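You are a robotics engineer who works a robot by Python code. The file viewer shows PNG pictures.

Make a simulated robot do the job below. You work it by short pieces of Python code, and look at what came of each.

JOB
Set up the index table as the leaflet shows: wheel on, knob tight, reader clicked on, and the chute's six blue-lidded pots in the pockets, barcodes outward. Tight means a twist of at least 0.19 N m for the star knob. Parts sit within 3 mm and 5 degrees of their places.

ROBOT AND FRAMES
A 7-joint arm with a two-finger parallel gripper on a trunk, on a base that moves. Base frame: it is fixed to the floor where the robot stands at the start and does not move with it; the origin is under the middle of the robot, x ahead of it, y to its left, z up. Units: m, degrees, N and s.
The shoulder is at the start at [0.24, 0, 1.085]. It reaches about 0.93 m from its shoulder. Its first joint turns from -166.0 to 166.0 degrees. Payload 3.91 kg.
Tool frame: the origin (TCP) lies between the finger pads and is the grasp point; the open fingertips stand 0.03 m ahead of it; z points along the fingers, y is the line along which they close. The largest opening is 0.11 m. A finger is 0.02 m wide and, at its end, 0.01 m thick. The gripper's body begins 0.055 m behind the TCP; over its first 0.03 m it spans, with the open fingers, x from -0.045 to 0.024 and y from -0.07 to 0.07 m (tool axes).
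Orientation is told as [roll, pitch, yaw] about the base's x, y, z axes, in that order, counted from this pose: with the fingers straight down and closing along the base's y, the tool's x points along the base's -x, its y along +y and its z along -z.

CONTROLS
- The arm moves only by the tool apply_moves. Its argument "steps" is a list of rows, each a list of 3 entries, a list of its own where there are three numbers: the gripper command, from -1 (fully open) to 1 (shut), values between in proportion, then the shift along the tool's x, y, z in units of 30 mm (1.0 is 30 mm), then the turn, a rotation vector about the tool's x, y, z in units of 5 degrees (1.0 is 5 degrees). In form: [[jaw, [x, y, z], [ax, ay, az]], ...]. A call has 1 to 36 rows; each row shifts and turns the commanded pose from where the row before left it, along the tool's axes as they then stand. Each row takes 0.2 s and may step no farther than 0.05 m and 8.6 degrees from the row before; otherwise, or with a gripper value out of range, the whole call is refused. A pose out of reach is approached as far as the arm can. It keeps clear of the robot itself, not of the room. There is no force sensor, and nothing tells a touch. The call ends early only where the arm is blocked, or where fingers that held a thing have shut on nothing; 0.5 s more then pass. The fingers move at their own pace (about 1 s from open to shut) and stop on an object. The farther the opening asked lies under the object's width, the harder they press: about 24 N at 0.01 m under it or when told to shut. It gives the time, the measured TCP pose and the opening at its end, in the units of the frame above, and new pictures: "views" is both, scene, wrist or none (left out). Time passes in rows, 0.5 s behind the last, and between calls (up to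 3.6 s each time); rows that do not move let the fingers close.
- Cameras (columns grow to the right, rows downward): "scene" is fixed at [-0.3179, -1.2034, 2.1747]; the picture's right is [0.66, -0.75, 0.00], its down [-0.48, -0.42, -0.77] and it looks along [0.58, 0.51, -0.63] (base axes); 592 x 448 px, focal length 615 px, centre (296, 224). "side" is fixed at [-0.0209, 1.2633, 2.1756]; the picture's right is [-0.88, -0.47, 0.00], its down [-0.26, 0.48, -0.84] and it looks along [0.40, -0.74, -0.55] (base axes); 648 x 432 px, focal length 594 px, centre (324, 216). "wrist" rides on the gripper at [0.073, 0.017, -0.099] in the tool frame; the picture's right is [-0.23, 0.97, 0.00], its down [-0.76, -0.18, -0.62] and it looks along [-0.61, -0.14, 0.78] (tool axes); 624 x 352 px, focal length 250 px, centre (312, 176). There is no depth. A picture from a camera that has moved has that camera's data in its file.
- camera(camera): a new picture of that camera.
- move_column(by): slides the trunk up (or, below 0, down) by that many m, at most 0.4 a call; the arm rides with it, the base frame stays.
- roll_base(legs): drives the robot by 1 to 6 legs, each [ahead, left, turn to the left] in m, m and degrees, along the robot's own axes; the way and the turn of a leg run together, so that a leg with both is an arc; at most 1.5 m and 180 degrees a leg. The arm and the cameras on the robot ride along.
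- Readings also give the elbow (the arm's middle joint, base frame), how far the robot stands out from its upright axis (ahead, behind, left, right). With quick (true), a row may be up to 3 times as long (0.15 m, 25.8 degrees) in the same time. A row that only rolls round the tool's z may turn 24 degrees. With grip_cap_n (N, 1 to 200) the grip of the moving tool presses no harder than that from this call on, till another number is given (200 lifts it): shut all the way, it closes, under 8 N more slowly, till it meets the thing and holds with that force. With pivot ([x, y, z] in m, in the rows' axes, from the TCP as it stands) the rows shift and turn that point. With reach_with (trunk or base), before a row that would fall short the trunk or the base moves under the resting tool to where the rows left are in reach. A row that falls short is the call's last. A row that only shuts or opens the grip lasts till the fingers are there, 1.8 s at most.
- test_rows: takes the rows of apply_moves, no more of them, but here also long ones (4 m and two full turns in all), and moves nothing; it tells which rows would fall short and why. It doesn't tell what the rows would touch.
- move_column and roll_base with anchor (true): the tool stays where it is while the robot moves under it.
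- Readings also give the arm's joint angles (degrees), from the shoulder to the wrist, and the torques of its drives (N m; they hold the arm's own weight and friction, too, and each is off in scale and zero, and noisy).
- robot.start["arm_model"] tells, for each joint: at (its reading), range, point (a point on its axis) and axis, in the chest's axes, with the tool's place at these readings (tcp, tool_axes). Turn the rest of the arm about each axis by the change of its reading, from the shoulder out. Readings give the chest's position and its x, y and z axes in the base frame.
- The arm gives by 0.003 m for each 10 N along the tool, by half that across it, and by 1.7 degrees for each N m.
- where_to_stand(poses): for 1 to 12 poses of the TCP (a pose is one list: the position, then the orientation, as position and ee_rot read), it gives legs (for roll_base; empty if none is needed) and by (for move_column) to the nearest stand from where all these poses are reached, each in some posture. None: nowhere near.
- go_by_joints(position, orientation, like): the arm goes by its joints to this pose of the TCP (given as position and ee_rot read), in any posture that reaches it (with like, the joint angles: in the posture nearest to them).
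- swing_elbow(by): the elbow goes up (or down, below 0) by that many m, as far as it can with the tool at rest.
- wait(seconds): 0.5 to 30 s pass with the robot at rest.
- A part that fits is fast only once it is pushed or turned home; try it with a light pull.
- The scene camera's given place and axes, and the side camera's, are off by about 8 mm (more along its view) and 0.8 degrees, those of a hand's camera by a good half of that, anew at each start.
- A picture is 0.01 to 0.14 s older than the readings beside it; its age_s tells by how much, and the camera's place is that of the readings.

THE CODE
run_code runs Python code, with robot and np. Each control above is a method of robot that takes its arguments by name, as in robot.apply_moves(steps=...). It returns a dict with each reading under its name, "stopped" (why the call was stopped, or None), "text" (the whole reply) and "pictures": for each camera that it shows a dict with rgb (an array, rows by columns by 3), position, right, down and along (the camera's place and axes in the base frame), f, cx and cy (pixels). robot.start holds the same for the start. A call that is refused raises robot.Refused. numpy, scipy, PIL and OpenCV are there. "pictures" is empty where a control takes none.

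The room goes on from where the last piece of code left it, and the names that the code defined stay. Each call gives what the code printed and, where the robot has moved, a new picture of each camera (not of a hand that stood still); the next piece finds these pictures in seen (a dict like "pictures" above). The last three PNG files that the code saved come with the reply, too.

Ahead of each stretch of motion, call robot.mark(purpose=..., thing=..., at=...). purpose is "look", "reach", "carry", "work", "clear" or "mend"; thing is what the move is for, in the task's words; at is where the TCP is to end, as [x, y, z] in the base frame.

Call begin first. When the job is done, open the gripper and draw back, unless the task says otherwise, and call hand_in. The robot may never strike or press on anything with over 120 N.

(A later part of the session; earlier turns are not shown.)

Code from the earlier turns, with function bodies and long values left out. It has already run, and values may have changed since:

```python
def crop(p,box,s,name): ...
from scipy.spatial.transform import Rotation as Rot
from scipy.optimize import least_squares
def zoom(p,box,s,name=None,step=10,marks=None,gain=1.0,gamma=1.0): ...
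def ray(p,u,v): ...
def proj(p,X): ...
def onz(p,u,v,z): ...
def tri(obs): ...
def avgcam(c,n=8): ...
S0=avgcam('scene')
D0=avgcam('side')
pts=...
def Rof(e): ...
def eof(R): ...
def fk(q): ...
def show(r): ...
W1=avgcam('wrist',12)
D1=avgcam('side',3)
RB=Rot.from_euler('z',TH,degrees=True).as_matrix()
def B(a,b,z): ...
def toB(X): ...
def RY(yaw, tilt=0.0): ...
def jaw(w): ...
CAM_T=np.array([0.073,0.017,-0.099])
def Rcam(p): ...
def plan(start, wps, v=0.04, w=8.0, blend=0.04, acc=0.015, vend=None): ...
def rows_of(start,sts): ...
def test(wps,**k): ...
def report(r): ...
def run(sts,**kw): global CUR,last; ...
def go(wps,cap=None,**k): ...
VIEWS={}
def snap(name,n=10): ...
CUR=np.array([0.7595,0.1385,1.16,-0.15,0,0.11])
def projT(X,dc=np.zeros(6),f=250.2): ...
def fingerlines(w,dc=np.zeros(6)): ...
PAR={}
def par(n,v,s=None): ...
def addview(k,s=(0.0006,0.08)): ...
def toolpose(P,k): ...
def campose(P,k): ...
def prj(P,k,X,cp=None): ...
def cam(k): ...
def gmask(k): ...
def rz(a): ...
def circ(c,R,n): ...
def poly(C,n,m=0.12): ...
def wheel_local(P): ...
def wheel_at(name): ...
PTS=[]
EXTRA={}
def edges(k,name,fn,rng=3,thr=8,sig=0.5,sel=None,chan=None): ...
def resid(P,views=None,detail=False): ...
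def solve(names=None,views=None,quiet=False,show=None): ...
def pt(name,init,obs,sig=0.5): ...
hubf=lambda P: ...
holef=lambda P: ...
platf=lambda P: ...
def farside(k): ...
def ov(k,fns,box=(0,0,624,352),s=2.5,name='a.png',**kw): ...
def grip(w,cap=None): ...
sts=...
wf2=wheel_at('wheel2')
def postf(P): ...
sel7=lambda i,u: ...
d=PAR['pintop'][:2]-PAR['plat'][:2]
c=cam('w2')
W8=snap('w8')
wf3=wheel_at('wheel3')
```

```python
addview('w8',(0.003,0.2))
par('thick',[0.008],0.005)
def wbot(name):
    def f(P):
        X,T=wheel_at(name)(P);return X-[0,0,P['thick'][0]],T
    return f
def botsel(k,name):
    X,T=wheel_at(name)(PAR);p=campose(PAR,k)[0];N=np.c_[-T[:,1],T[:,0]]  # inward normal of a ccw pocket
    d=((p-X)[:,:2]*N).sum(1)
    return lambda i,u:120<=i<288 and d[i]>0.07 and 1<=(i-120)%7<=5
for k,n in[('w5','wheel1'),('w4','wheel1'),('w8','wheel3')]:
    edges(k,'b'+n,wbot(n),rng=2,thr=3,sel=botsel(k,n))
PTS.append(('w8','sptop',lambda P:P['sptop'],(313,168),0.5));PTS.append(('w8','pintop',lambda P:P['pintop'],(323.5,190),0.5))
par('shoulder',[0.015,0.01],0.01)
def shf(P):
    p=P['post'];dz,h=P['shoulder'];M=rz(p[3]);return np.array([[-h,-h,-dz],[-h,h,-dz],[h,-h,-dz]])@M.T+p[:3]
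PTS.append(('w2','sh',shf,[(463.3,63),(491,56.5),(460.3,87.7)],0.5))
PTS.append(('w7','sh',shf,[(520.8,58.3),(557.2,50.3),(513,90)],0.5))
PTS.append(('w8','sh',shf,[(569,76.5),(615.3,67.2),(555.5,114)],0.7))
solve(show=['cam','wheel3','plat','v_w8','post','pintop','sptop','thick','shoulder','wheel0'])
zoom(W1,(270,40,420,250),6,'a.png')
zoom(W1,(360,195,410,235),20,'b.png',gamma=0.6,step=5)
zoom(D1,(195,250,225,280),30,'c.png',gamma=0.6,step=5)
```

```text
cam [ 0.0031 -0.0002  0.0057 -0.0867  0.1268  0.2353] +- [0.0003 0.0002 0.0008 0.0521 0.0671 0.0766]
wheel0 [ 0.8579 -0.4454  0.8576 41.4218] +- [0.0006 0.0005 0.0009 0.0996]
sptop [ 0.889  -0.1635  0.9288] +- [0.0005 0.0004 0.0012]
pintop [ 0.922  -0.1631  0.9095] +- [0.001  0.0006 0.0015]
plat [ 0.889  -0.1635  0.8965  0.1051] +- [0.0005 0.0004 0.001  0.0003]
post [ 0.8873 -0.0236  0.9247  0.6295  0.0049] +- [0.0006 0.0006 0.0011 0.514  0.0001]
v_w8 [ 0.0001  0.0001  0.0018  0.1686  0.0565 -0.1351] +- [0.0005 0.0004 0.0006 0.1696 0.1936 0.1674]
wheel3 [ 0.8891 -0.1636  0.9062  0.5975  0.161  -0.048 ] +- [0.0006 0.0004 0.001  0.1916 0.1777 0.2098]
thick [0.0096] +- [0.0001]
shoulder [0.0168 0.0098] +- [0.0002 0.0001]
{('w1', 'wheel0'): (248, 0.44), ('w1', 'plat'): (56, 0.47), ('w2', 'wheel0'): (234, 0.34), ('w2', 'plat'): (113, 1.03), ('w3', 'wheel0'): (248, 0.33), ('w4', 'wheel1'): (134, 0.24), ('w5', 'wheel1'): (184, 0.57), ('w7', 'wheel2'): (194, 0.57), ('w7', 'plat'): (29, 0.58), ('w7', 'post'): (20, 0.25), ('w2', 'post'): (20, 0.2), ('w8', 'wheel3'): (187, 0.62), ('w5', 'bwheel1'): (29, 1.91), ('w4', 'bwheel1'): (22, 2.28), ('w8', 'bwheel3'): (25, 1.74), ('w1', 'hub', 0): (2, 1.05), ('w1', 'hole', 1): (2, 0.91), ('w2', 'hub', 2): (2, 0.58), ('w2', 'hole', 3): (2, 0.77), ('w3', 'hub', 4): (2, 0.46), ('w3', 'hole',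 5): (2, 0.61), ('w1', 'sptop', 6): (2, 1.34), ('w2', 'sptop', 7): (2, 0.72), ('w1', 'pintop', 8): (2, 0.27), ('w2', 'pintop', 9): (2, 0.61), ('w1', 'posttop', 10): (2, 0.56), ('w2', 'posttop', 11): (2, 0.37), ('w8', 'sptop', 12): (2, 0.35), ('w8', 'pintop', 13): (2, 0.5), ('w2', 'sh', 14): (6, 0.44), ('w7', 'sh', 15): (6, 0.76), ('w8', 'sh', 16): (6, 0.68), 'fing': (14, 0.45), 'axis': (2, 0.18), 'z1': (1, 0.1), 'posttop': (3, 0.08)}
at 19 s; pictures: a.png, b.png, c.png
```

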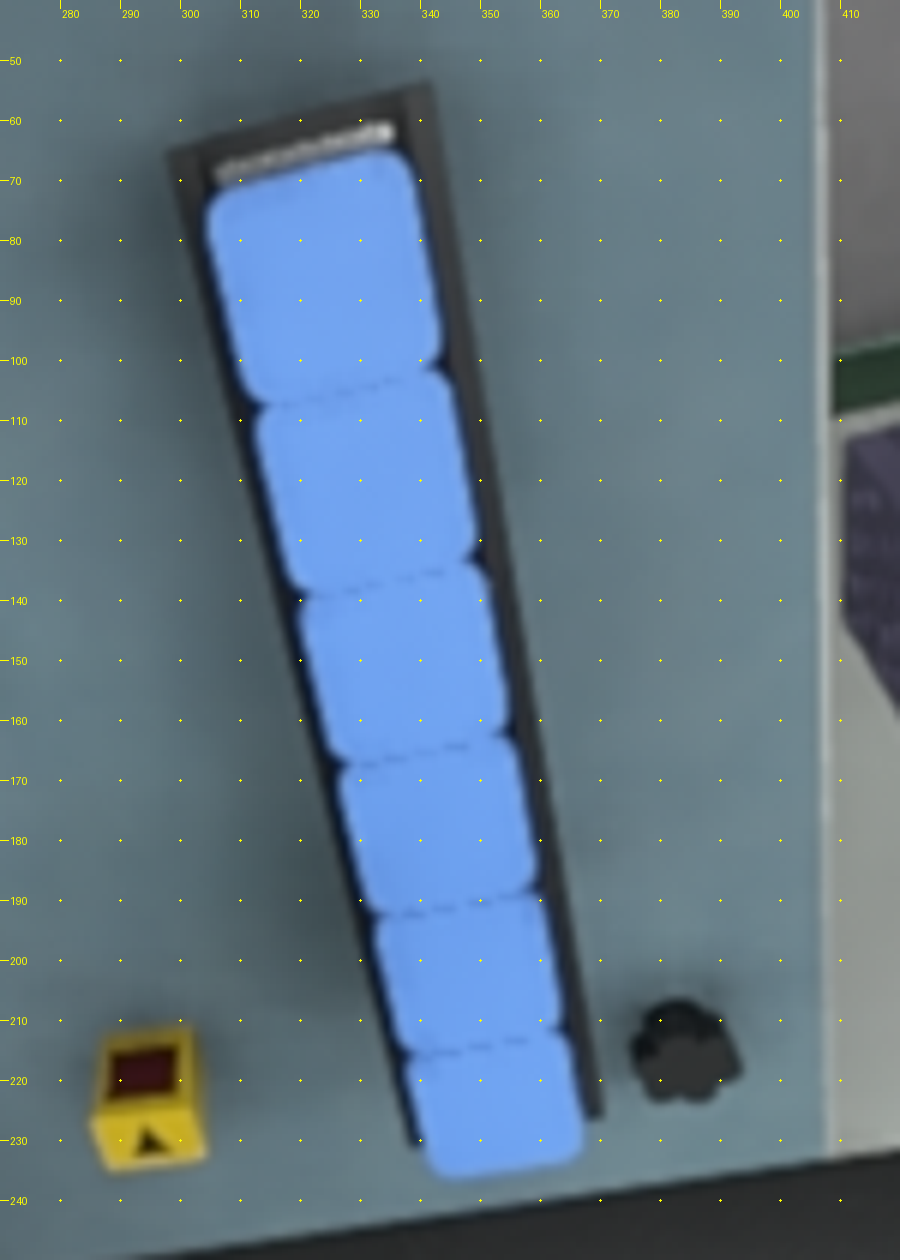

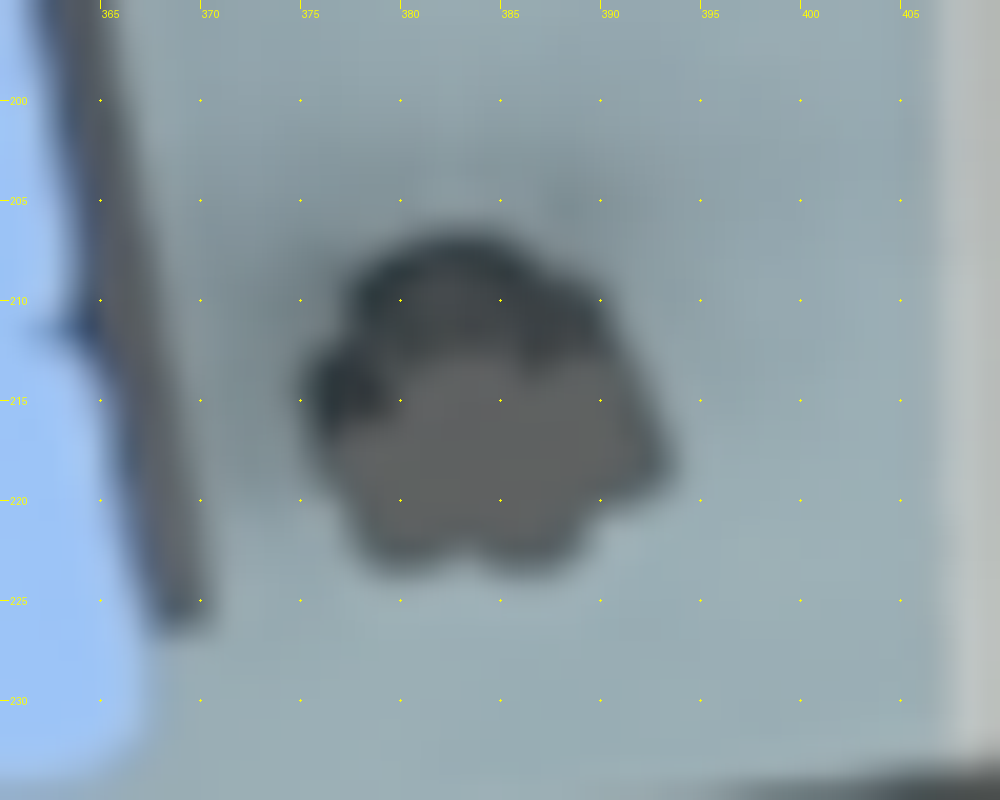

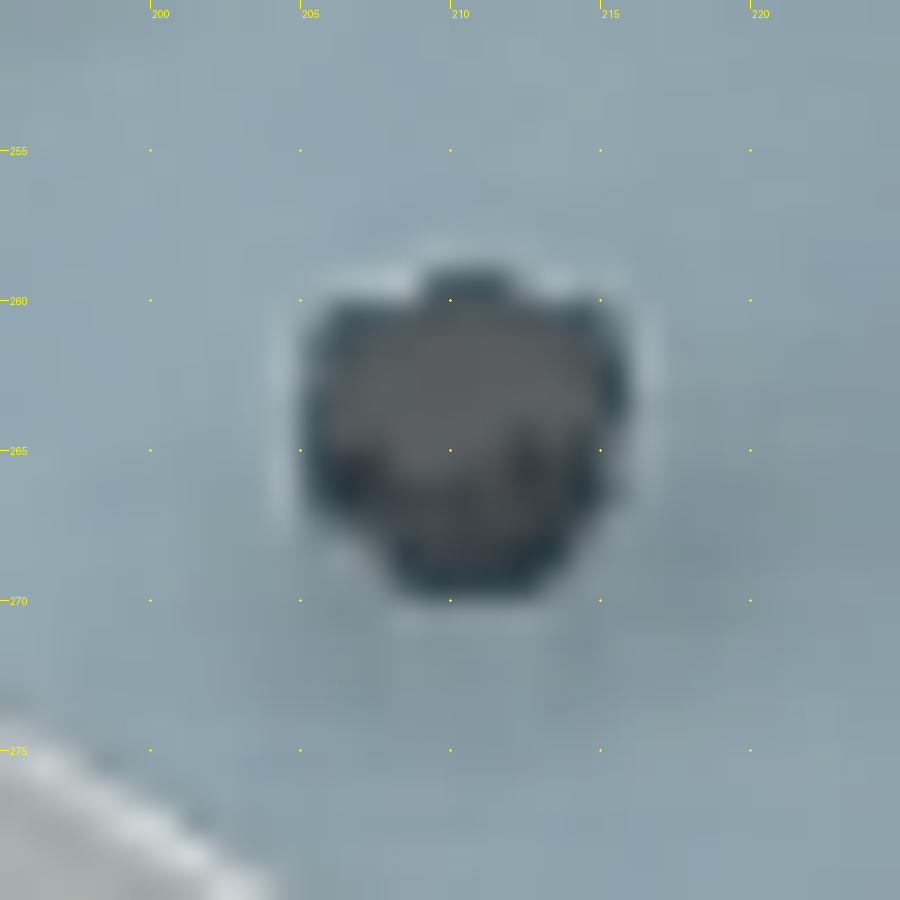

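```python
def fixedcam(p,d):
    R=RB.T@Rcam(p)@Rot.from_rotvec(d[3:],degrees=True).as_matrix()
    return dict(position=toB(p['position'])+d[:3],right=R[:,0],down=R[:,1],along=R[:,2],f=p['f'],cx=p['cx'],cy=p['cy'])
c1=cam('w1');c2=cam('w2');c7=cam('w7')
known={'hubtop':hubf(PAR),'pinhole':holef(PAR),'spindletop':PAR['sptop'],'pintop':PAR['pintop'],'posttop':PAR['posttop'],'spindlebase':PAR['plat'][:3]}
extra={'readertop':[(c1,294.7,229.3)],'lidFL':[(c1,337.3,64)],'lidFR':[(c1,303.5,72.5)],'lidBL':[(c1,367.7,233.3)],'leafBL':[(c1,239.3,202.5),(c2,380.5,180)],'leafBR':[(c1,82,232),(c2,116.5,230),(c7,92,246.5)],'tblFL':[],'tblBL':[],'leafTL':[],'leafTR':[]}
def fr(x,out=False):
    cs={id(S0):fixedcam(S0,x[:6]),id(D0):fixedcam(D0,x[6:12])};r=[x/np.array(([.012]*3+[.8]*3)*2)];res={}
    for n in list(known)+list(extra):
        ob=[(cs[id(p)],u,v) for p,u,v in pts[n] if id(p) in cs]+extra.get(n,[])
        X=known[n] if n in known else tri(ob)[0];res[n]=X
        r+= [(proj(p,X)-[u,v])/0.5 for p,u,v in ob]
    return res if out else np.concatenate(r)
s=least_squares(fr,np.zeros(12),loss='soft_l1');print(s.x,np.sqrt((s.fun**2).mean()))
SC=fixedcam(S0,s.x[:6]);DC=fixedcam(D0,s.x[6:])
for n,X in fr(s.x,True).items(): print(n,X)
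print('knob top',tri([(c1,384.8,218),(DC,210.4,262.7)]))
print('chute back left top',tri([(c1,370.7,226.3),(DC,229,249.3)]))
for uv in[(393,218.7),(387.3,223.5),(379,223.3),(376.5,217.7),(383,212.7),(390.5,213.2)]: print(onz(c1,*uv,0.872))
for uv in[(285,225.5),(302,224),(304.5,233),(288,235)]: print('rd',onz(c1,*uv,0.891))
```

```text
[ 0.0051 -0.011   0.0037 -0.5027 -0.0794 -0.6242  0.0004 -0.0069  0.0019  0.2357 -0.3718 -0.263 ] 0.7246141364874257
hubtop [ 0.8579 -0.4454  0.8716]
pinhole [ 0.8827 -0.4235  0.8576]
spindletop [ 0.889  -0.1635  0.9288]
pintop [ 0.922  -0.1631  0.9095]
posttop [ 0.8873 -0.0236  0.9247]
spindlebase [ 0.889  -0.1635  0.8965]
readertop [1.1076 0.0164 0.89  ]
lidFL [0.7756 0.1662 0.9233]
lidFR [0.7763 0.1247 0.9227]
lidBL [1.041  0.1699 0.9787]
leafBL [ 1.0324 -0.0946  0.8522]
leafBR [ 1.0382 -0.5158  0.852 ]
tblFL [0.7043 0.2728 0.8442]
tblBL [1.2792 0.2776 0.8453]
leafTL [ 1.1831 -0.0932  1.1129]
leafTR [ 1.1892 -0.5133  1.1125]
knob top (array([1.1373, 0.218 , 0.8719]), [array([-0.03, -0.24]), array([-0.06, -0.17])])
chute back left top (array([1.0713, 0.179 , 0.9422]), [array([-0.02, -0.17]), array([-0.03, -0.12])])
[1.1448 0.236  0.872 ]
[1.1585 0.2226 0.872 ]
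[1.1532 0.204  0.872 ]
[1.1326 0.1998 0.872 ]
[1.1194 0.215  0.872 ]
[1.125  0.2312 0.872 ]
rd [ 1.0884 -0.0005  0.891 ]
rd [1.0924 0.0372 0.891 ]
rd [1.1236 0.0348 0.891 ]
rd [ 1.1216 -0.0036  0.891 ]
at 19 s; pictures: none, as the robot has not moved
```

```python
wps=[[0.8897,-0.1636,1.035,5,0,0.06],[1.138,0.218,1.06,73,0,0.064],[1.138,0.218,0.955,73,0,0.064]]
test(wps,blend=[0.06,0.04])
robot.mark(purpose='clear',thing='wheel',at=list(B(*CUR[:3])))
grip(0.06)
robot.mark(purpose='reach',thing='star knob',at=list(B(1.138,0.218,0.887)))
go(wps,blend=[0.06,0.04])
K1=snap('k1');addview('k1')
zoom(K1,(0,0,624,352),2.5,'a.png',step=20)
zoom(K1,(270,70,350,150),12,'b.png',gamma=0.6)
```

```text
19 rows
every row is in reach
t 20.0 stopped None cmd [ 0.8897 -0.1636  0.9365  1.05    0.      0.06  ] 
 read-cmd mm [-0.9 -1.9  3.6] rot [ 0.    0.   -0.15] open 0.059
 q [-40.8, 98.9, 85.6, 120.0, -99.9, -89.3, -80.5] tau [-0.79, 11.28, -6.1, -3.87, 0.46, -0.09, 0.2] elbow [0.7915 0.1836 1.1424] chest z 1.0833
t 24.3 stopped None cmd [ 1.138  0.218  0.955 73.     0.     0.064] 
 read-cmd mm [1.1 0.8 0.3] rot [-0.03 -0.1  -0.1 ] open 0.0628
 q [-44.6, 96.7, 89.4, 47.5, -94.5, -95.0, -76.3] tau [0.27, 20.91, -7.04, -3.02, 0.16, 0.13, 0.22] elbow [0.7783 0.2044 1.1288] chest z 1.083
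at 24 s; pictures: scene, wrist, side, a.png, b.png
```

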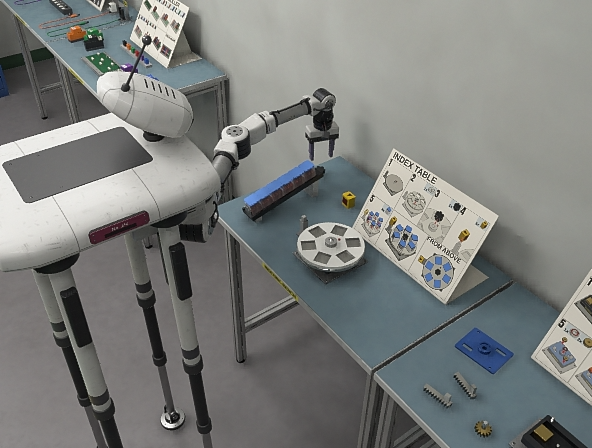

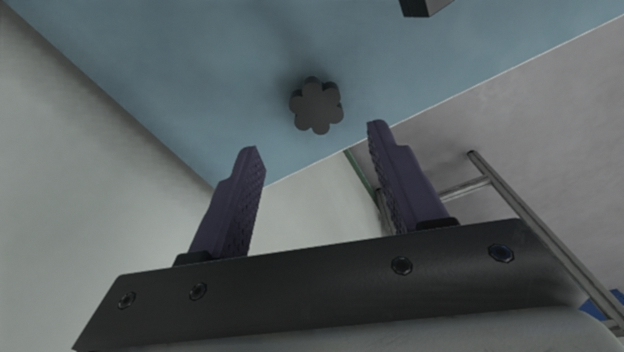

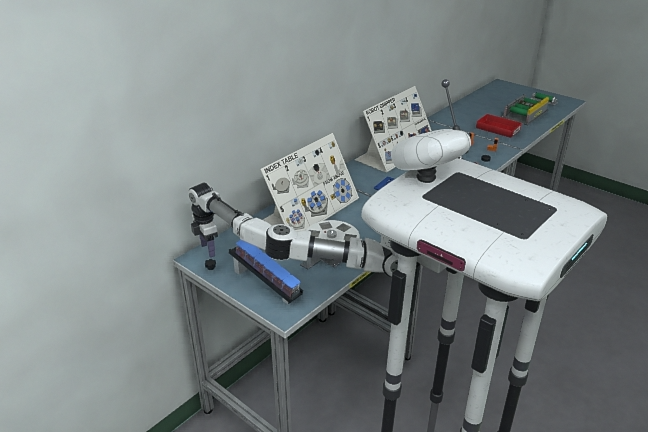

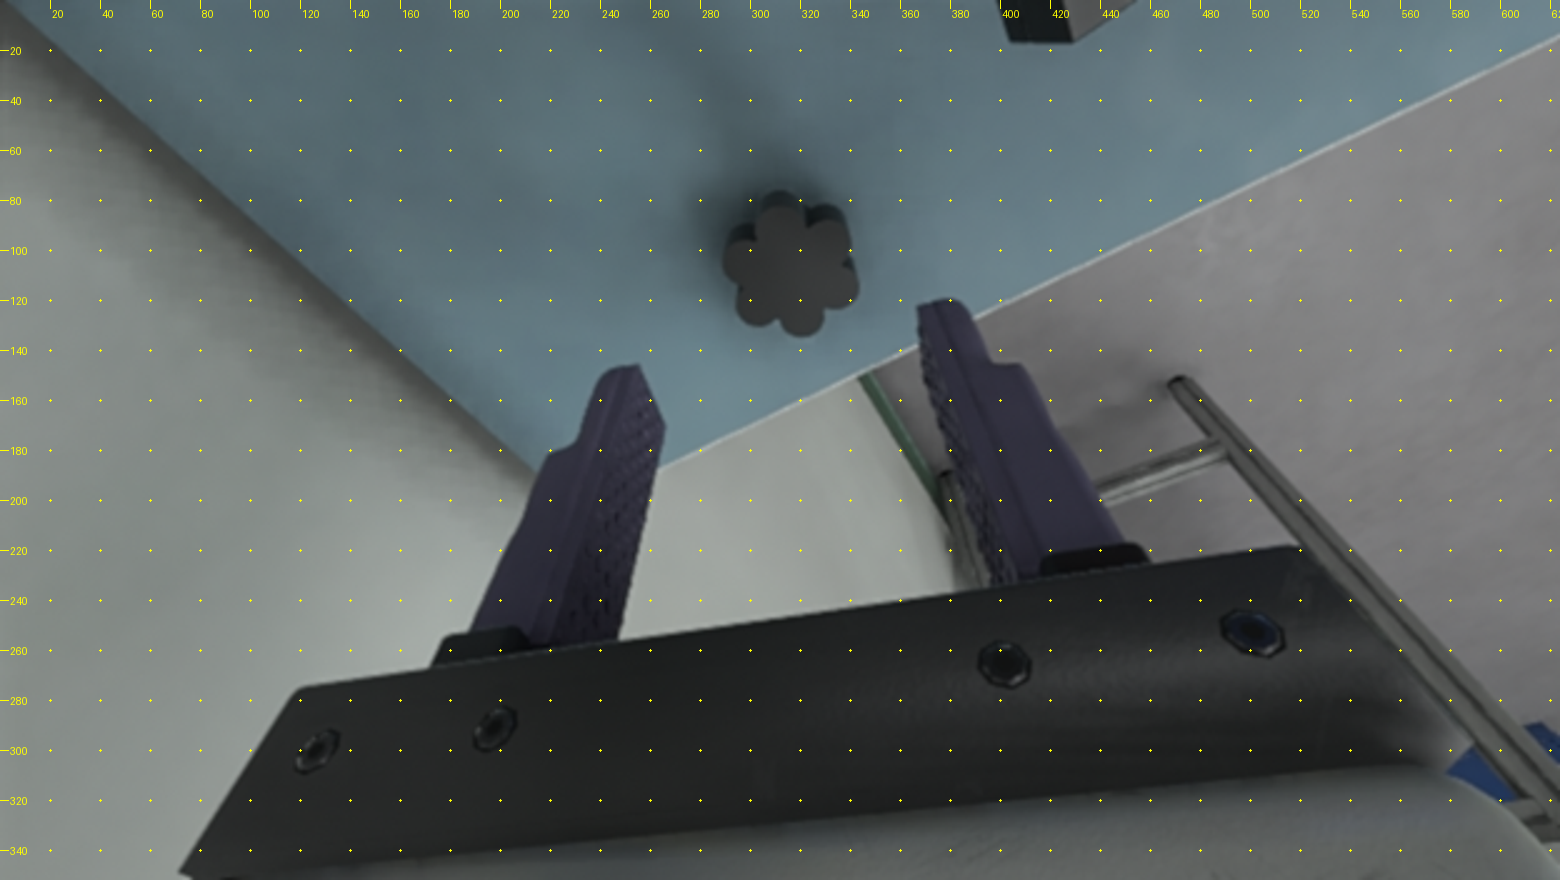

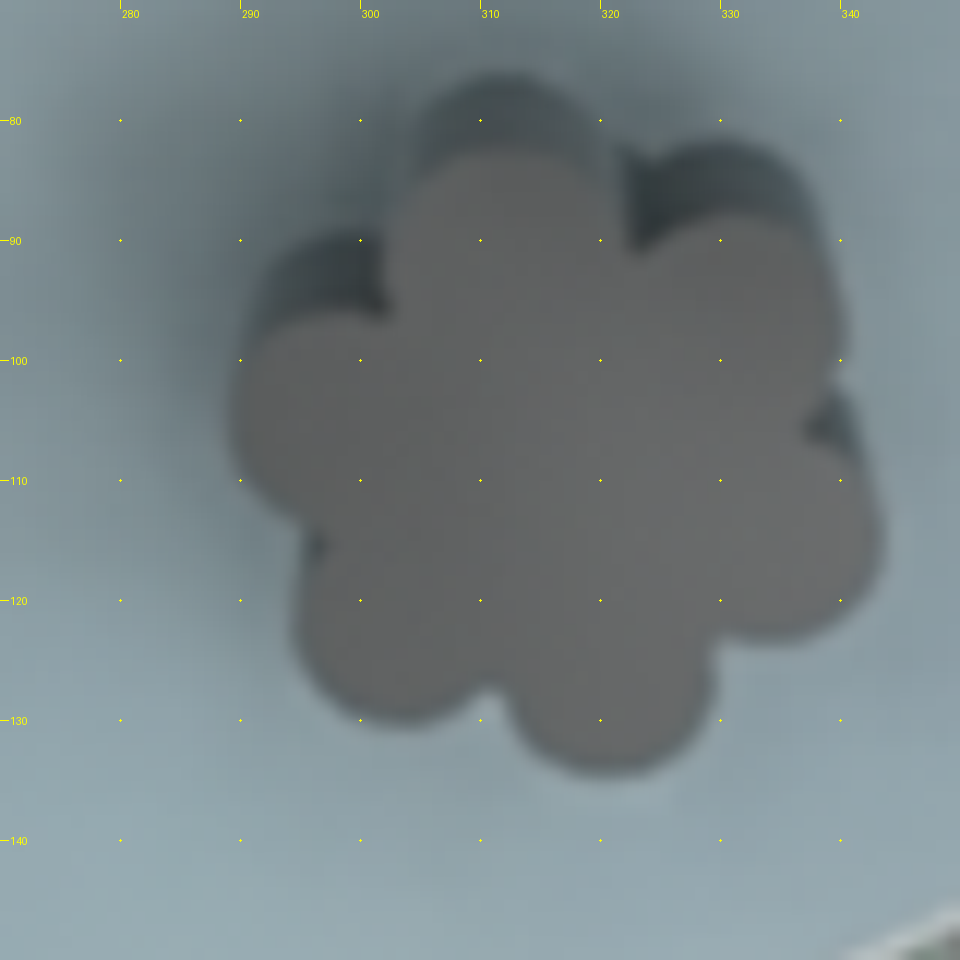

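```python
par('kshape',[0.014,0.007],0.003)
def knob_at(name):
    def f(P):
        k=P[name];rc,rl=P['kshape'];t=np.radians(np.linspace(-65,65,9));Xs=[];Ts=[]
        x=np.c_[rc+rl*np.cos(t),rl*np.sin(t),0*t];tt=np.c_[-np.sin(t),np.cos(t),0*t]
        for i in range(6):
            M=rz(k[3]+60*i);Xs.append(x@M.T+k[:3]);Ts.append(tt@M.T)
        return np.vstack(Xs),np.vstack(Ts)
    return f
ck=cam('k1')
print(tri([(c1,384.8,218),(DC,210.4,262.7),(ck,316.6,110.6)]))
for uv in[(312,92),(331,97),(334,115),(320.5,126.7),(303,122),(298,105)]: print(onz(ck,*uv,0.872))
X=tri([(c1,384.8,218),(ck,316.6,110.6)])[0]
d=onz(ck,320.5,126.7,X[2])-onz(ck,312,92,X[2])
par('knob0',[*X,np.degrees(np.arctan2(d[1],d[0]))]);kf0=knob_at('knob0')
PTS.append(('w1','knob',lambda P:P['knob0'][:3],(384.8,218),0.4))
for rng in(2,1.5,1):
    edges('k1','knob0',kf0,rng=rng,thr=2);solve(['knob0','kshape','v_k1'],views=['k1','w1'],quiet=rng>1)
ov('k1',[kf0],box=(270,70,350,150),s=12,gamma=0.6)
print(onz(ck,404,16.5,0.942),onz(ck,429.5,17,0.942))
```

```text
(array([1.1355, 0.2188, 0.8736]), [array([ 0.47, -0.28]), array([ 0.04, -0.22]), array([-0.7 , -0.85])])
[1.1316 0.2064 0.872 ]
[1.1216 0.2165 0.872 ]
[1.126 0.23  0.872]
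[1.1396 0.2334 0.872 ]
[1.1493 0.2231 0.872 ]
[1.1453 0.2096 0.872 ]
knob0 [ 1.1348  0.2186  0.8752 73.7591] +- [0.0008 0.0007 0.0014 0.377 ]
kshape [0.0137 0.007 ] +- [0.0003 0.0002]
v_k1 [-0.0001 -0.0004 -0.0002 -0.0054 -0.0033  0.0004] +- [0.0006 0.0005 0.0006 0.0795 0.0797 0.08  ]
{('w1', 'wheel0'): (248, 0.44), ('w1', 'plat'): (56, 0.47), ('k1', 'knob0'): (51, 0.44), ('w1', 'hub', 0): (2, 1.05), ('w1', 'hole', 1): (2, 0.91), ('w1', 'sptop', 6): (2, 1.34), ('w1', 'pintop', 8): (2, 0.27), ('w1', 'posttop', 10): (2, 0.56), ('w1', 'knob', 17): (2, 0.91), 'fing': (14, 0.45), 'axis': (2, 0.18), 'z1': (1, 0.1), 'posttop': (3, 0.08)}
[1.0764 0.1771 0.942 ] [1.0685 0.1819 0.942 ]
at 24 s; pictures: a.png
```

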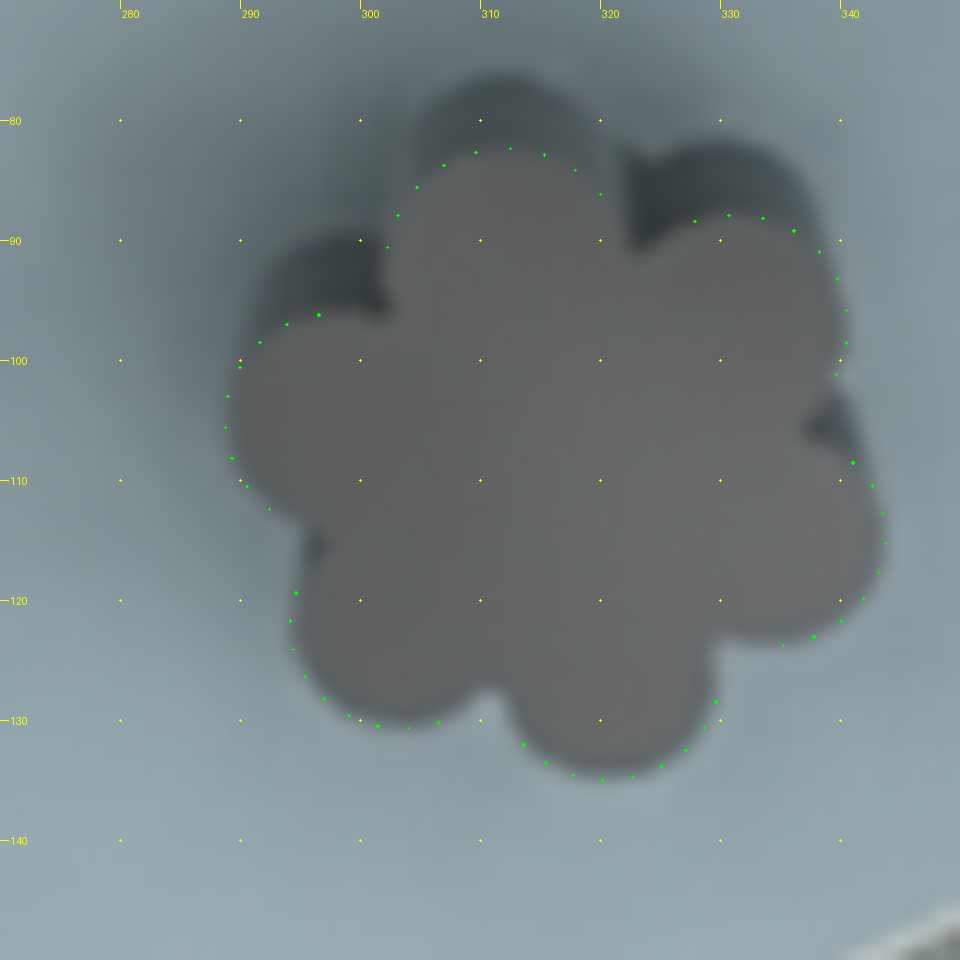

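```python
g=[1.135,0.2189,0.8875,73.7,0,0.056]
robot.mark(purpose='reach',thing='star knob',at=list(B(*g[:3])))
go([g],v=0.025,vend=0.008)
K2=snap('k2');addview('k2')
ov('k2',[kf0],box=(230,90,410,220),s=7,gamma=0.6)
```

```text
t 25.7 stopped None cmd [ 1.135   0.2189  0.8875 73.7     0.      0.056 ] 
 read-cmd mm [-0.7  0.8  0.5] rot [ 0.03  0.1  -0.2 ] open 0.0569
 q [-46.5, 92.0, 92.5, 51.3, -93.0, -89.4, -78.4] tau [0.64, 20.26, -7.17, -3.05, 0.17, 0.25, 0.18] elbow [0.774  0.2149 1.094 ] chest z 1.083
at 26 s; pictures: scene, wrist, side, a.png
```

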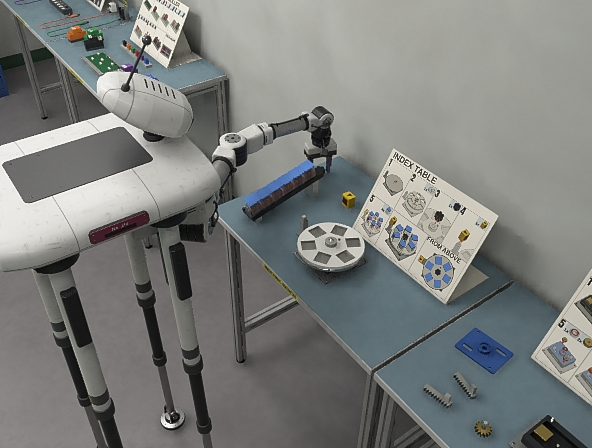

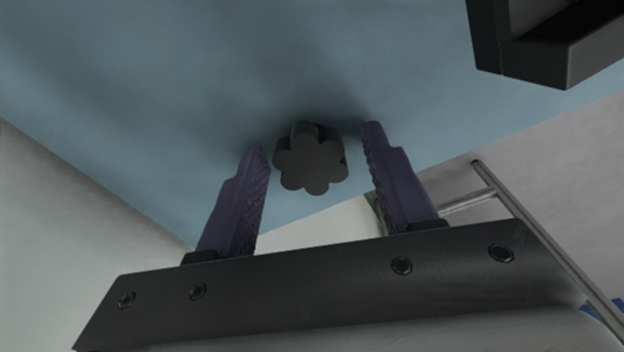

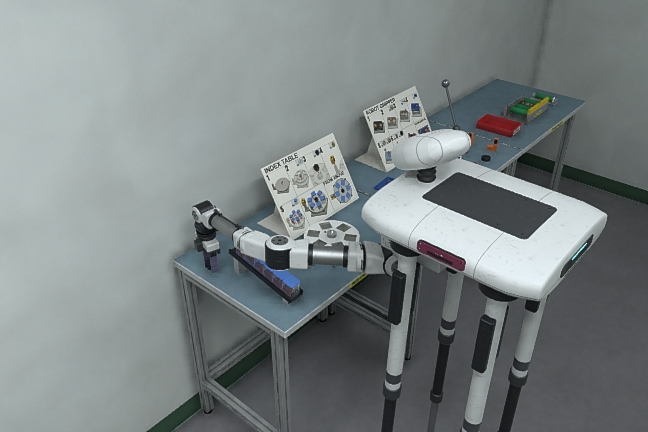

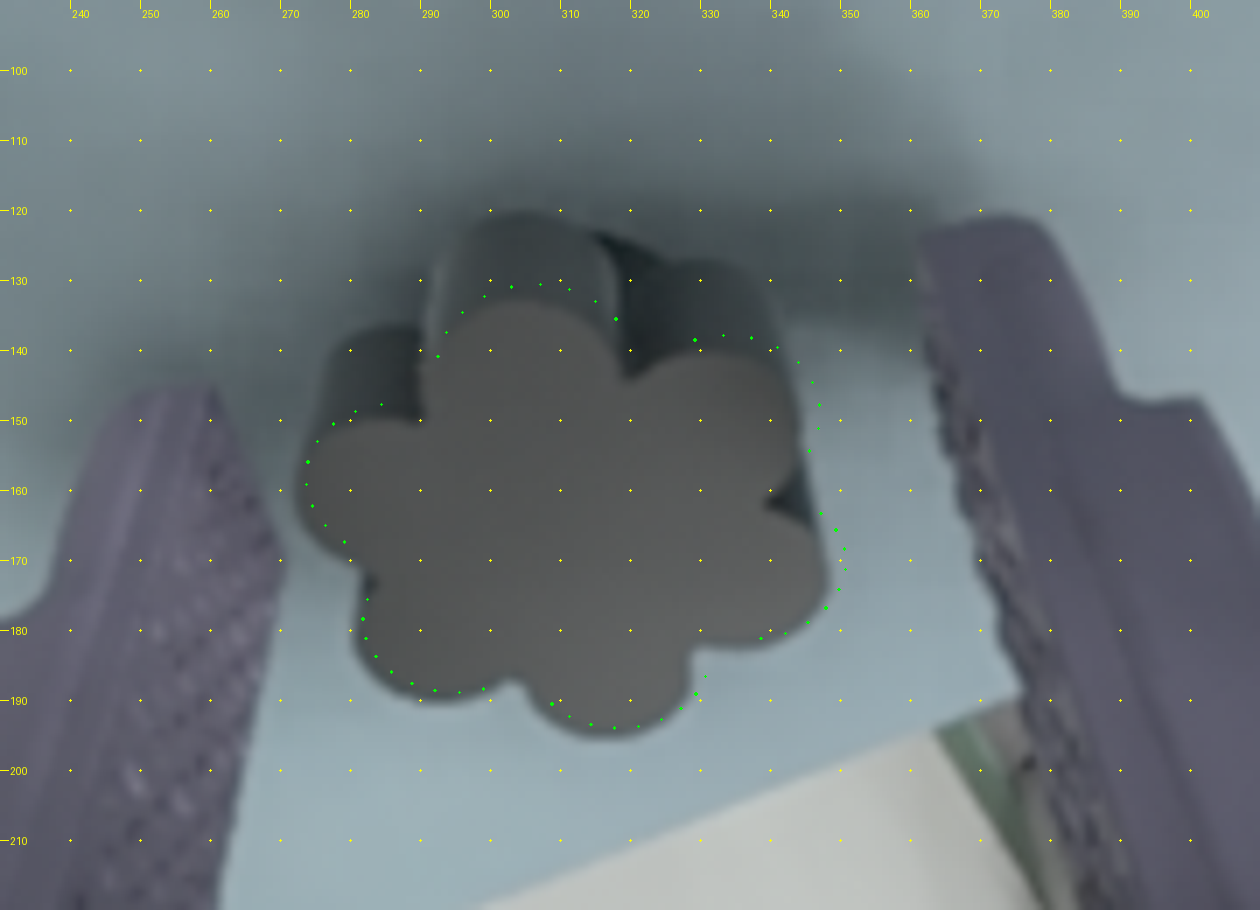

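```python
for rng in(3,2,1):
    edges('k2','knob0',kf0,rng=rng,thr=2);solve(['knob0','kshape','v_k1','v_k2'],views=['k1','w1','k2'],quiet=rng>1)
def intool(k,X): p,R=toolpose(PAR,k);return R.T@(np.array(X)-p)
print(intool('k2',PAR['knob0'][:3]))
c=cam('k2')
X=onz(c,305,132.7,PAR['knob0'][2]);print([ (h,proj(c,X-[0,0,h])) for h in(0.012,0.014,0.016)])
```

```text
knob0 [ 1.1356  0.2189  0.875  73.8688] +- [0.0006 0.0007 0.0012 0.235 ]
kshape [0.0138 0.007 ] +- [0.0002 0.0001]
v_k1 [ 0.0006 -0.0001 -0.0001 -0.0015 -0.0208  0.0047] +- [0.0004 0.0004 0.0006 0.0791 0.0791 0.0789]
v_k2 [-0.0008 -0.0003 -0.0002  0.0054 -0.0066 -0.0049] +- [0.0004 0.0004 0.0005 0.0787 0.0788 0.0789]
{('w1', 'wheel0'): (248, 0.44), ('w1', 'plat'): (56, 0.47), ('k1', 'knob0'): (51, 0.44), ('k2', 'knob0'): (50, 0.54), ('w1', 'hub', 0): (2, 1.05), ('w1', 'hole', 1): (2, 0.91), ('w1', 'sptop', 6): (2, 1.34), ('w1', 'pintop', 8): (2, 0.27), ('w1', 'posttop', 10): (2, 0.56), ('w1', 'knob', 17): (2, 1.26), 'fing': (14, 0.45), 'axis': (2, 0.18), 'z1': (1, 0.1), 'posttop': (3, 0.08)}
[-0.0006 -0.0013  0.0123]
[(0.012, array([305.4111, 121.216 ])), (0.014, array([305.4739, 119.4633])), (0.016, array([305.5352, 117.7521]))]
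at 26 s; pictures: none, as the robot has not moved
```

```python
r=grip(0,cap=14)
K3=snap('k3');addview('k3')
assert 0.033<r['opening']<0.040
wps=[[1.135,0.2189,1.06,73.7,0,0],[0.8893,-0.164,1.045,82,0,0],[0.8893,-0.164,0.98,82,0,0]]
robot.mark(purpose='carry',thing='star knob',at=list(B(0.8893,-0.164,0.966)))
go(wps,blend=[0.04,0.045],vend=0.01)
K4=snap('k4');addview('k4')
par('wheelF',[0.8891,-0.1636,0.9062,0.6]);wfF=wheel_at('wheelF')
def notcentre(i,u): return i<288 and np.hypot(u[0]-312,u[1]-158)>48
p,R=toolpose(PAR,'k4');par('knob1',[*(p+R@[-0.0006,0,0.0123]),82]);kf1=knob_at('knob1')
for rng in(4,2,1.2):
    edges('k4','wheelF',wfF,rng=rng,sel=notcentre);edges('k4','knob1',kf1,rng=min(rng,2),thr=2)
    solve(['v_k4','knob1'],views=['k4'],quiet=rng>1.5)
ov('k4',[wfF,kf1,postf],step=20)
print(intool('k4',PAR['knob1'][:3]),intool('k4',PAR['wheelF'][:3]))
```

```text
t 27.1 stopped None cmd [ 1.135   0.2189  0.8875 73.7     0.      0.    ] 
 read-cmd mm [-0.5  0.5  0.7] rot [ 0.03  0.1  -0.2 ] open 0.0397
 q [-46.5, 92.0, 92.4, 51.3, -93.0, -89.4, -78.4] tau [0.23, 20.02, -7.34, -2.88, 0.16, 0.28, 0.21] elbow [0.774  0.2149 1.094 ] chest z 1.0829
t 31.5 stopped None cmd [ 0.8893 -0.164   0.98   82.      0.      0.    ] 
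 read-cmd mm [-1.   0.8  0.6] rot [-0.09  0.11 -0.1 ] open 0.0397
 q [-41.9, 109.7, 85.5, 118.7, -109.6, -84.4, -158.6] tau [-0.57, 11.55, -8.89, -4.82, 0.15, 0.31, 0.23] elbow [0.7767 0.178  1.2086] chest z 1.0834
v_k4 [ 0.0013 -0.003  -0.0012 -0.0789  0.0426  0.0515] +- [0.0001 0.0001 0.0001 0.0515 0.0511 0.0368]
knob1 [ 0.891  -0.1657  0.9655 82.3134] +- [0.0001 0.0003 0.0003 0.3452]
{('k4', 'wheelF'): (177, 0.41), ('k4', 'knob1'): (39, 0.45), 'fing': (14, 0.45), 'axis': (2, 0.18), 'z1': (1, 0.1), 'posttop': (3, 0.08)}
[-0.0014 -0.0002  0.0133] [-0.0033  0.0019  0.0726]
at 32 s; pictures: scene, wrist, side, a.png
```

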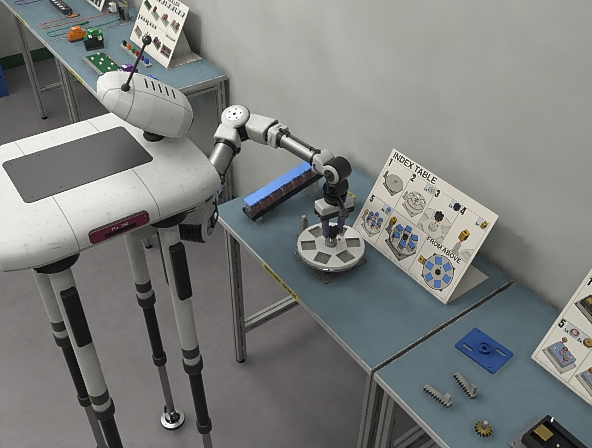

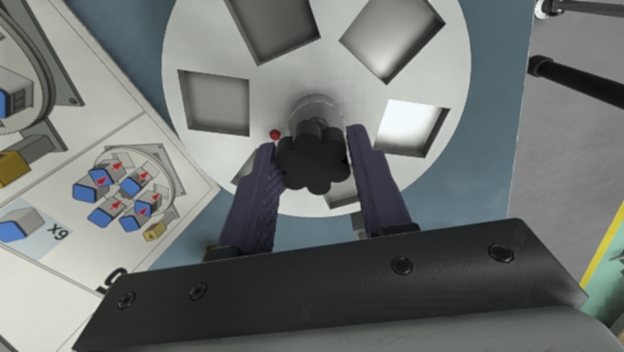

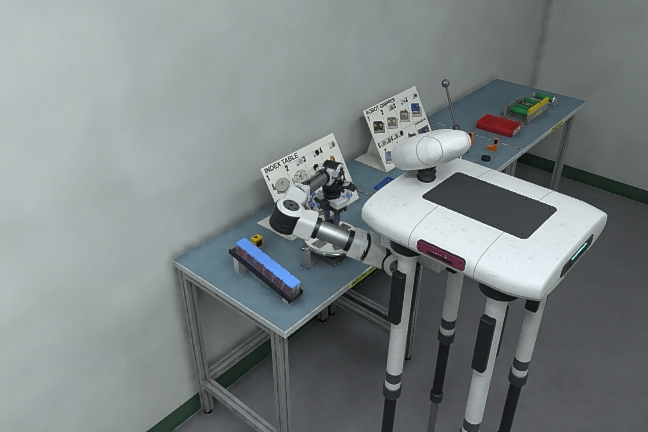

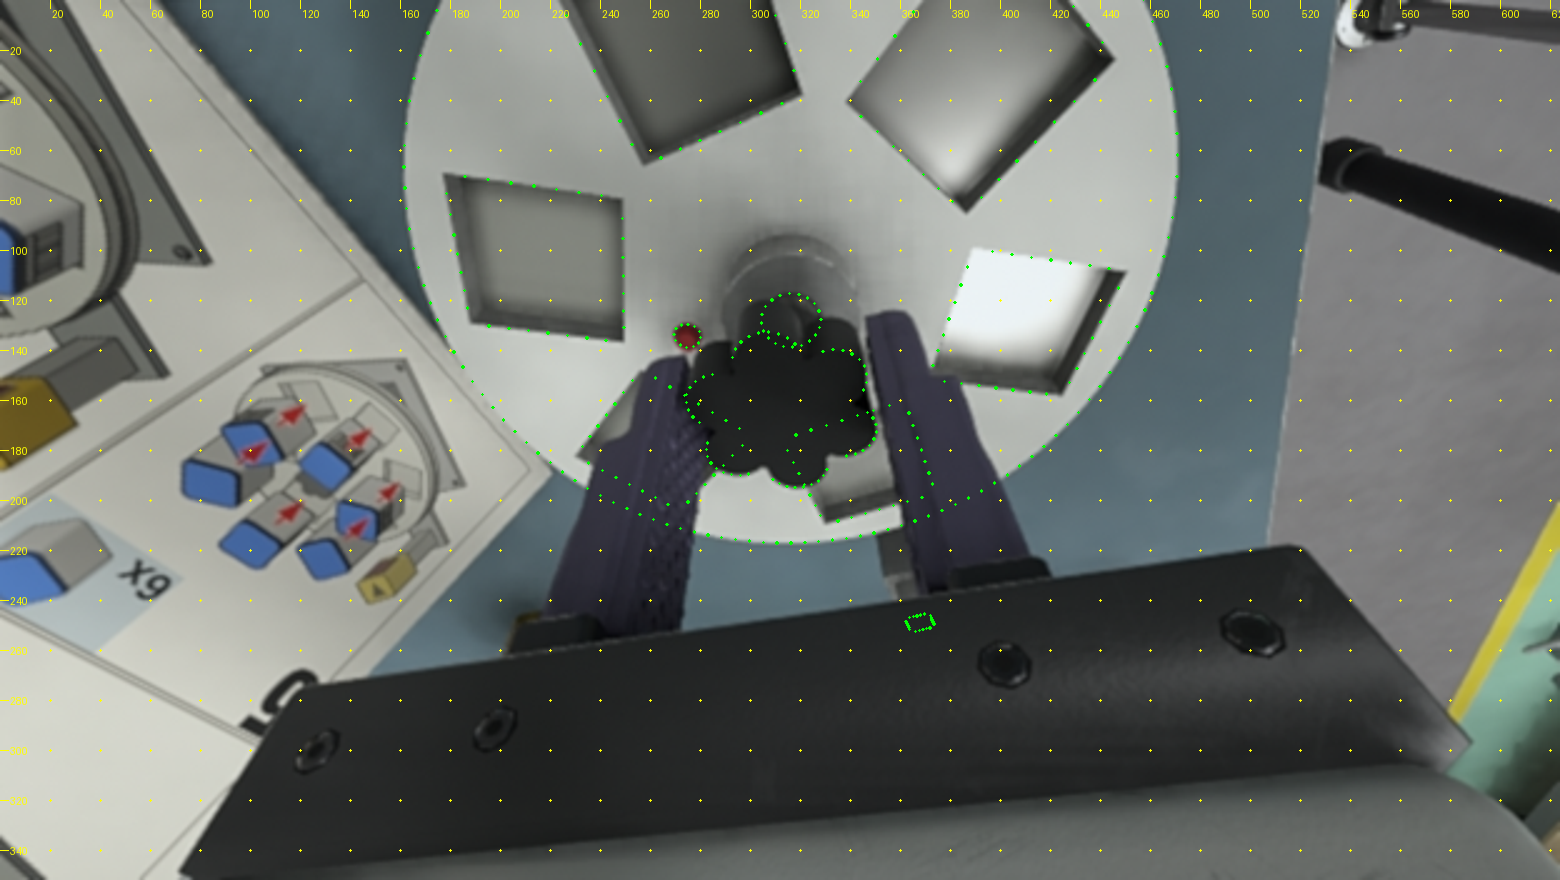

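```python
zoom(K4,(200,85,380,245),8,'a.png',gamma=0.6)
EXTRA['wF']=lambda P:np.r_[(P['wheelF'][:2]-P['plat'][:2])/0.0004,(P['wheelF'][2]-P['wheel3'][2])/0.0001,(P['wheelF'][3]-0.6)/0.5]
pt('leafBL',[1.0324,-0.0946,0.8522],{'w1':(239.3,202.5),'w2':(380.5,180),'k4':(221.3,189)},0.6)
PTS.append(('k4','pintop',lambda P:P['pintop'],(274.3,135.7),0.5))
import time;t=time.time()
solve(show=['cam','fing','wheelF','plat','knob1','post']+['v_'+k for k in VIEWS]);print(time.time()-t)
print(intool('k4',PAR['knob1'][:3]),intool('k4',PAR['wheelF'][:3]),intool('k4',PAR['sptop']))
for k,v in VIEWS.items():
    rd=v['read'];p,R,_=fk(rd['joint angles']);Rc=np.array(rd['chest axes']).T;c=v['cmd'][:3]
    print(k,np.round(1000*np.r_[toB(rd['position'])-c,toB(v['position']-Rof(rd['ee_rot'])@CAM_T)-c,toB(np.array(rd['chest position'])+Rc@p)-c,PAR['v_'+k][:3]],1))
```

```text
cam [ 0.0034 -0.0002  0.0053 -0.0713  0.1469  0.2306] +- [0.0003 0.0002 0.0008 0.046  0.0633 0.0716]
fing [0.0094 0.0299] +- [0.0002 0.0007]
v_w1 [ 0.0002 -0.0006  0.0001  0.0281 -0.0145  0.025 ] +- [0.0005 0.0005 0.0005 0.0482 0.0605 0.052 ]
v_w2 [-0.0004  0.0017  0.0005  0.0801  0.0167 -0.0547] +- [0.0003 0.0003 0.0003 0.0487 0.0569 0.0483]
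v_w3 [ 0.0003 -0.0004 -0.     -0.0875 -0.0779  0.0112] +- [0.0005 0.0005 0.0003 0.0599 0.0601 0.0595]
plat [ 0.8884 -0.163   0.8974  0.1049] +- [0.0004 0.0004 0.0009 0.0003]
v_w4 [-0.0004 -0.0001  0.0006  0.0402 -0.0126 -0.1153] +- [0.0004 0.0004 0.0003 0.061  0.0644 0.0626]
v_w5 [ 0.0004  0.0001 -0.0002 -0.0276 -0.0271  0.12  ] +- [0.0004 0.0004 0.0003 0.0514 0.0535 0.0627]
v_w6 [-0.  0. -0. -0. -0. -0.] +- [0.0006 0.0006 0.0006 0.08   0.08   0.08  ]
v_w7 [-0.0005  0.0006 -0.0004  0.0118 -0.0061  0.0239] +- [0.0003 0.0004 0.0003 0.0718 0.0733 0.0694]
post [ 0.8867 -0.0233  0.9256  0.6301  0.0049] +- [0.0005 0.0006 0.001  0.5137 0.0001]
v_w8 [-0.0001  0.0005  0.0025  0.0876  0.0601 -0.1505] +- [0.0005 0.0004 0.0004 0.1535 0.1933 0.1604]
v_k1 [ 0.0006 -0.0001 -0.     -0.     -0.0216  0.0047] +- [0.0004 0.0004 0.0006 0.0791 0.0791 0.0789]
v_k2 [-0.0008 -0.0002 -0.0002  0.0055 -0.0068 -0.0048] +- [0.0004 0.0004 0.0005 0.0788 0.0788 0.0789]
v_k3 [-0. -0.  0.  0. -0.  0.] +- [0.0006 0.0006 0.0006 0.08   0.08   0.08  ]
v_k4 [ 0.0006 -0.001  -0.0005 -0.0509  0.0502 -0.0024] +- [0.0004 0.0005 0.0004 0.0581 0.0563 0.0784]
wheelF [ 0.8882 -0.1618  0.9072  0.5461] +- [0.0004 0.0005 0.0009 0.1217]
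knob1 [ 0.8902 -0.1639  0.9665 82.2651] +- [0.0005 0.0009 0.0014 0.3618]
{('w1', 'wheel0'): (248, 0.43), ('w1', 'plat'): (56, 0.47), ('w2', 'wheel0'): (234, 0.33), ('w2', 'plat'): (113, 1.03), ('w3', 'wheel0'): (248, 0.34), ('w4', 'wheel1'): (134, 0.24), ('w5', 'wheel1'): (184, 0.57), ('w7', 'wheel2'): (194, 0.57), ('w7', 'plat'): (29, 0.58), ('w7', 'post'): (20, 0.25), ('w2', 'post'): (20, 0.2), ('w8', 'wheel3'): (187, 0.62), ('w5', 'bwheel1'): (29, 1.91), ('w4', 'bwheel1'): (22, 2.28), ('w8', 'bwheel3'): (25, 1.74), ('k1', 'knob0'): (51, 0.44), ('k2', 'knob0'): (50, 0.55), ('k4', 'wheelF'): (177, 0.39), ('k4', 'knob1'): (39, 0.45), ('w1', 'hub', 0): (2, 1.05), ('w1', 'hole', 1): (2, 0.91), ('w2', 'hub', 2): (2, 0.58), ('w2', 'hole', 3): (2, 0.76), ('w3', 'hub', 4): (2, 0.46), ('w3', 'hole', 5): (2, 0.61), ('w1', 'sptop', 6): (2, 1.47), ('w2', 'sptop', 7): (2, 0.61), ('w1', 'pintop', 8): (2, 0.65), ('w2', 'pintop', 9): (2, 0.55), ('w1', 'posttop', 10): (2, 0.72), ('w2', 'posttop', 11): (2, 0.37), ('w8', 'sptop', 12): (2, 0.27), ('w8', 'pintop', 13): (2, 0.74), ('w2', 'sh', 14): (6, 0.45), ('w7', 'sh', 15): (6, 0.74), ('w8', 'sh', 16): (6, 0.69), ('w1', 'knob', 17): (2, 0.76), ('w1', 'leafBL', 18): (2, 0.39), ('w2', 'leafBL', 19): (2, 0.39), ('k4', 'leafBL', 20): (2, 0.16), ('k4', 'pintop', 21): (2, 0.18), 'fing': (14, 0.65), 'axis': (2, 0.15), 'z1': (1, 0.11), 'posttop': (3, 0.07), 'wF': (4, 1.44)}
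6.953299045562744
[-0.0011 -0.0001  0.013 ] [-0.003   0.0021  0.0723] [-0.0018  0.0017  0.0496]
w1 [-0.3 -0.1 -0.4 -2.   1.2  0.1 -0.9 -1.1 -1.3  0.2 -0.6  0.1]
w2 [-1.8  1.2  2.7 -1.7  1.9  0.1 -0.8 -0.5 -0.  -0.4  1.7  0.5]
w3 [-0.3 -1.1  0.2 -1.4  0.3 -1.3 -0.7 -2.2 -1.2  0.3 -0.4 -0. ]
w4 [-1.9  0.5 -0.2 -3.   1.7  0.3 -1.1 -1.1 -0.  -0.4 -0.1  0.6]
w5 [-0.7  2.   0.9 -1.9  0.6  0.1 -0.9 -0.8 -1.6  0.4  0.1 -0.2]
w6 [-0.9  1.9  1.1 -2.2  0.7  0.3 -1.  -1.2 -1.  -0.   0.  -0. ]
w7 [-0.6  1.3 -1.1 -1.9  1.  -1.3 -0.3 -0.6 -1.7 -0.5  0.6 -0.4]
w8 [-0.7  1.8  4.7 -2.7  1.3  4.8 -1.2 -0.7  2.3 -0.1  0.5  2.5]
k1 [ 1.1  0.8  0.3  0.1  0.9 -0.3  0.2 -0.8 -0.7  0.6 -0.1 -0. ]
k2 [-0.7  0.8  0.5 -2.5  1.2  0.8 -1.  -0.5 -0.9 -0.8 -0.2 -0.2]
k3 [-0.5  0.5  0.7 -2.5  0.9  1.1 -0.9 -0.8 -0.5 -0.  -0.   0. ]
k4 [-1.   0.8  0.6 -2.3 -0.2  0.  -1.  -2.4 -1.   0.6 -1.  -0.5]
at 32 s; pictures: a.png
```

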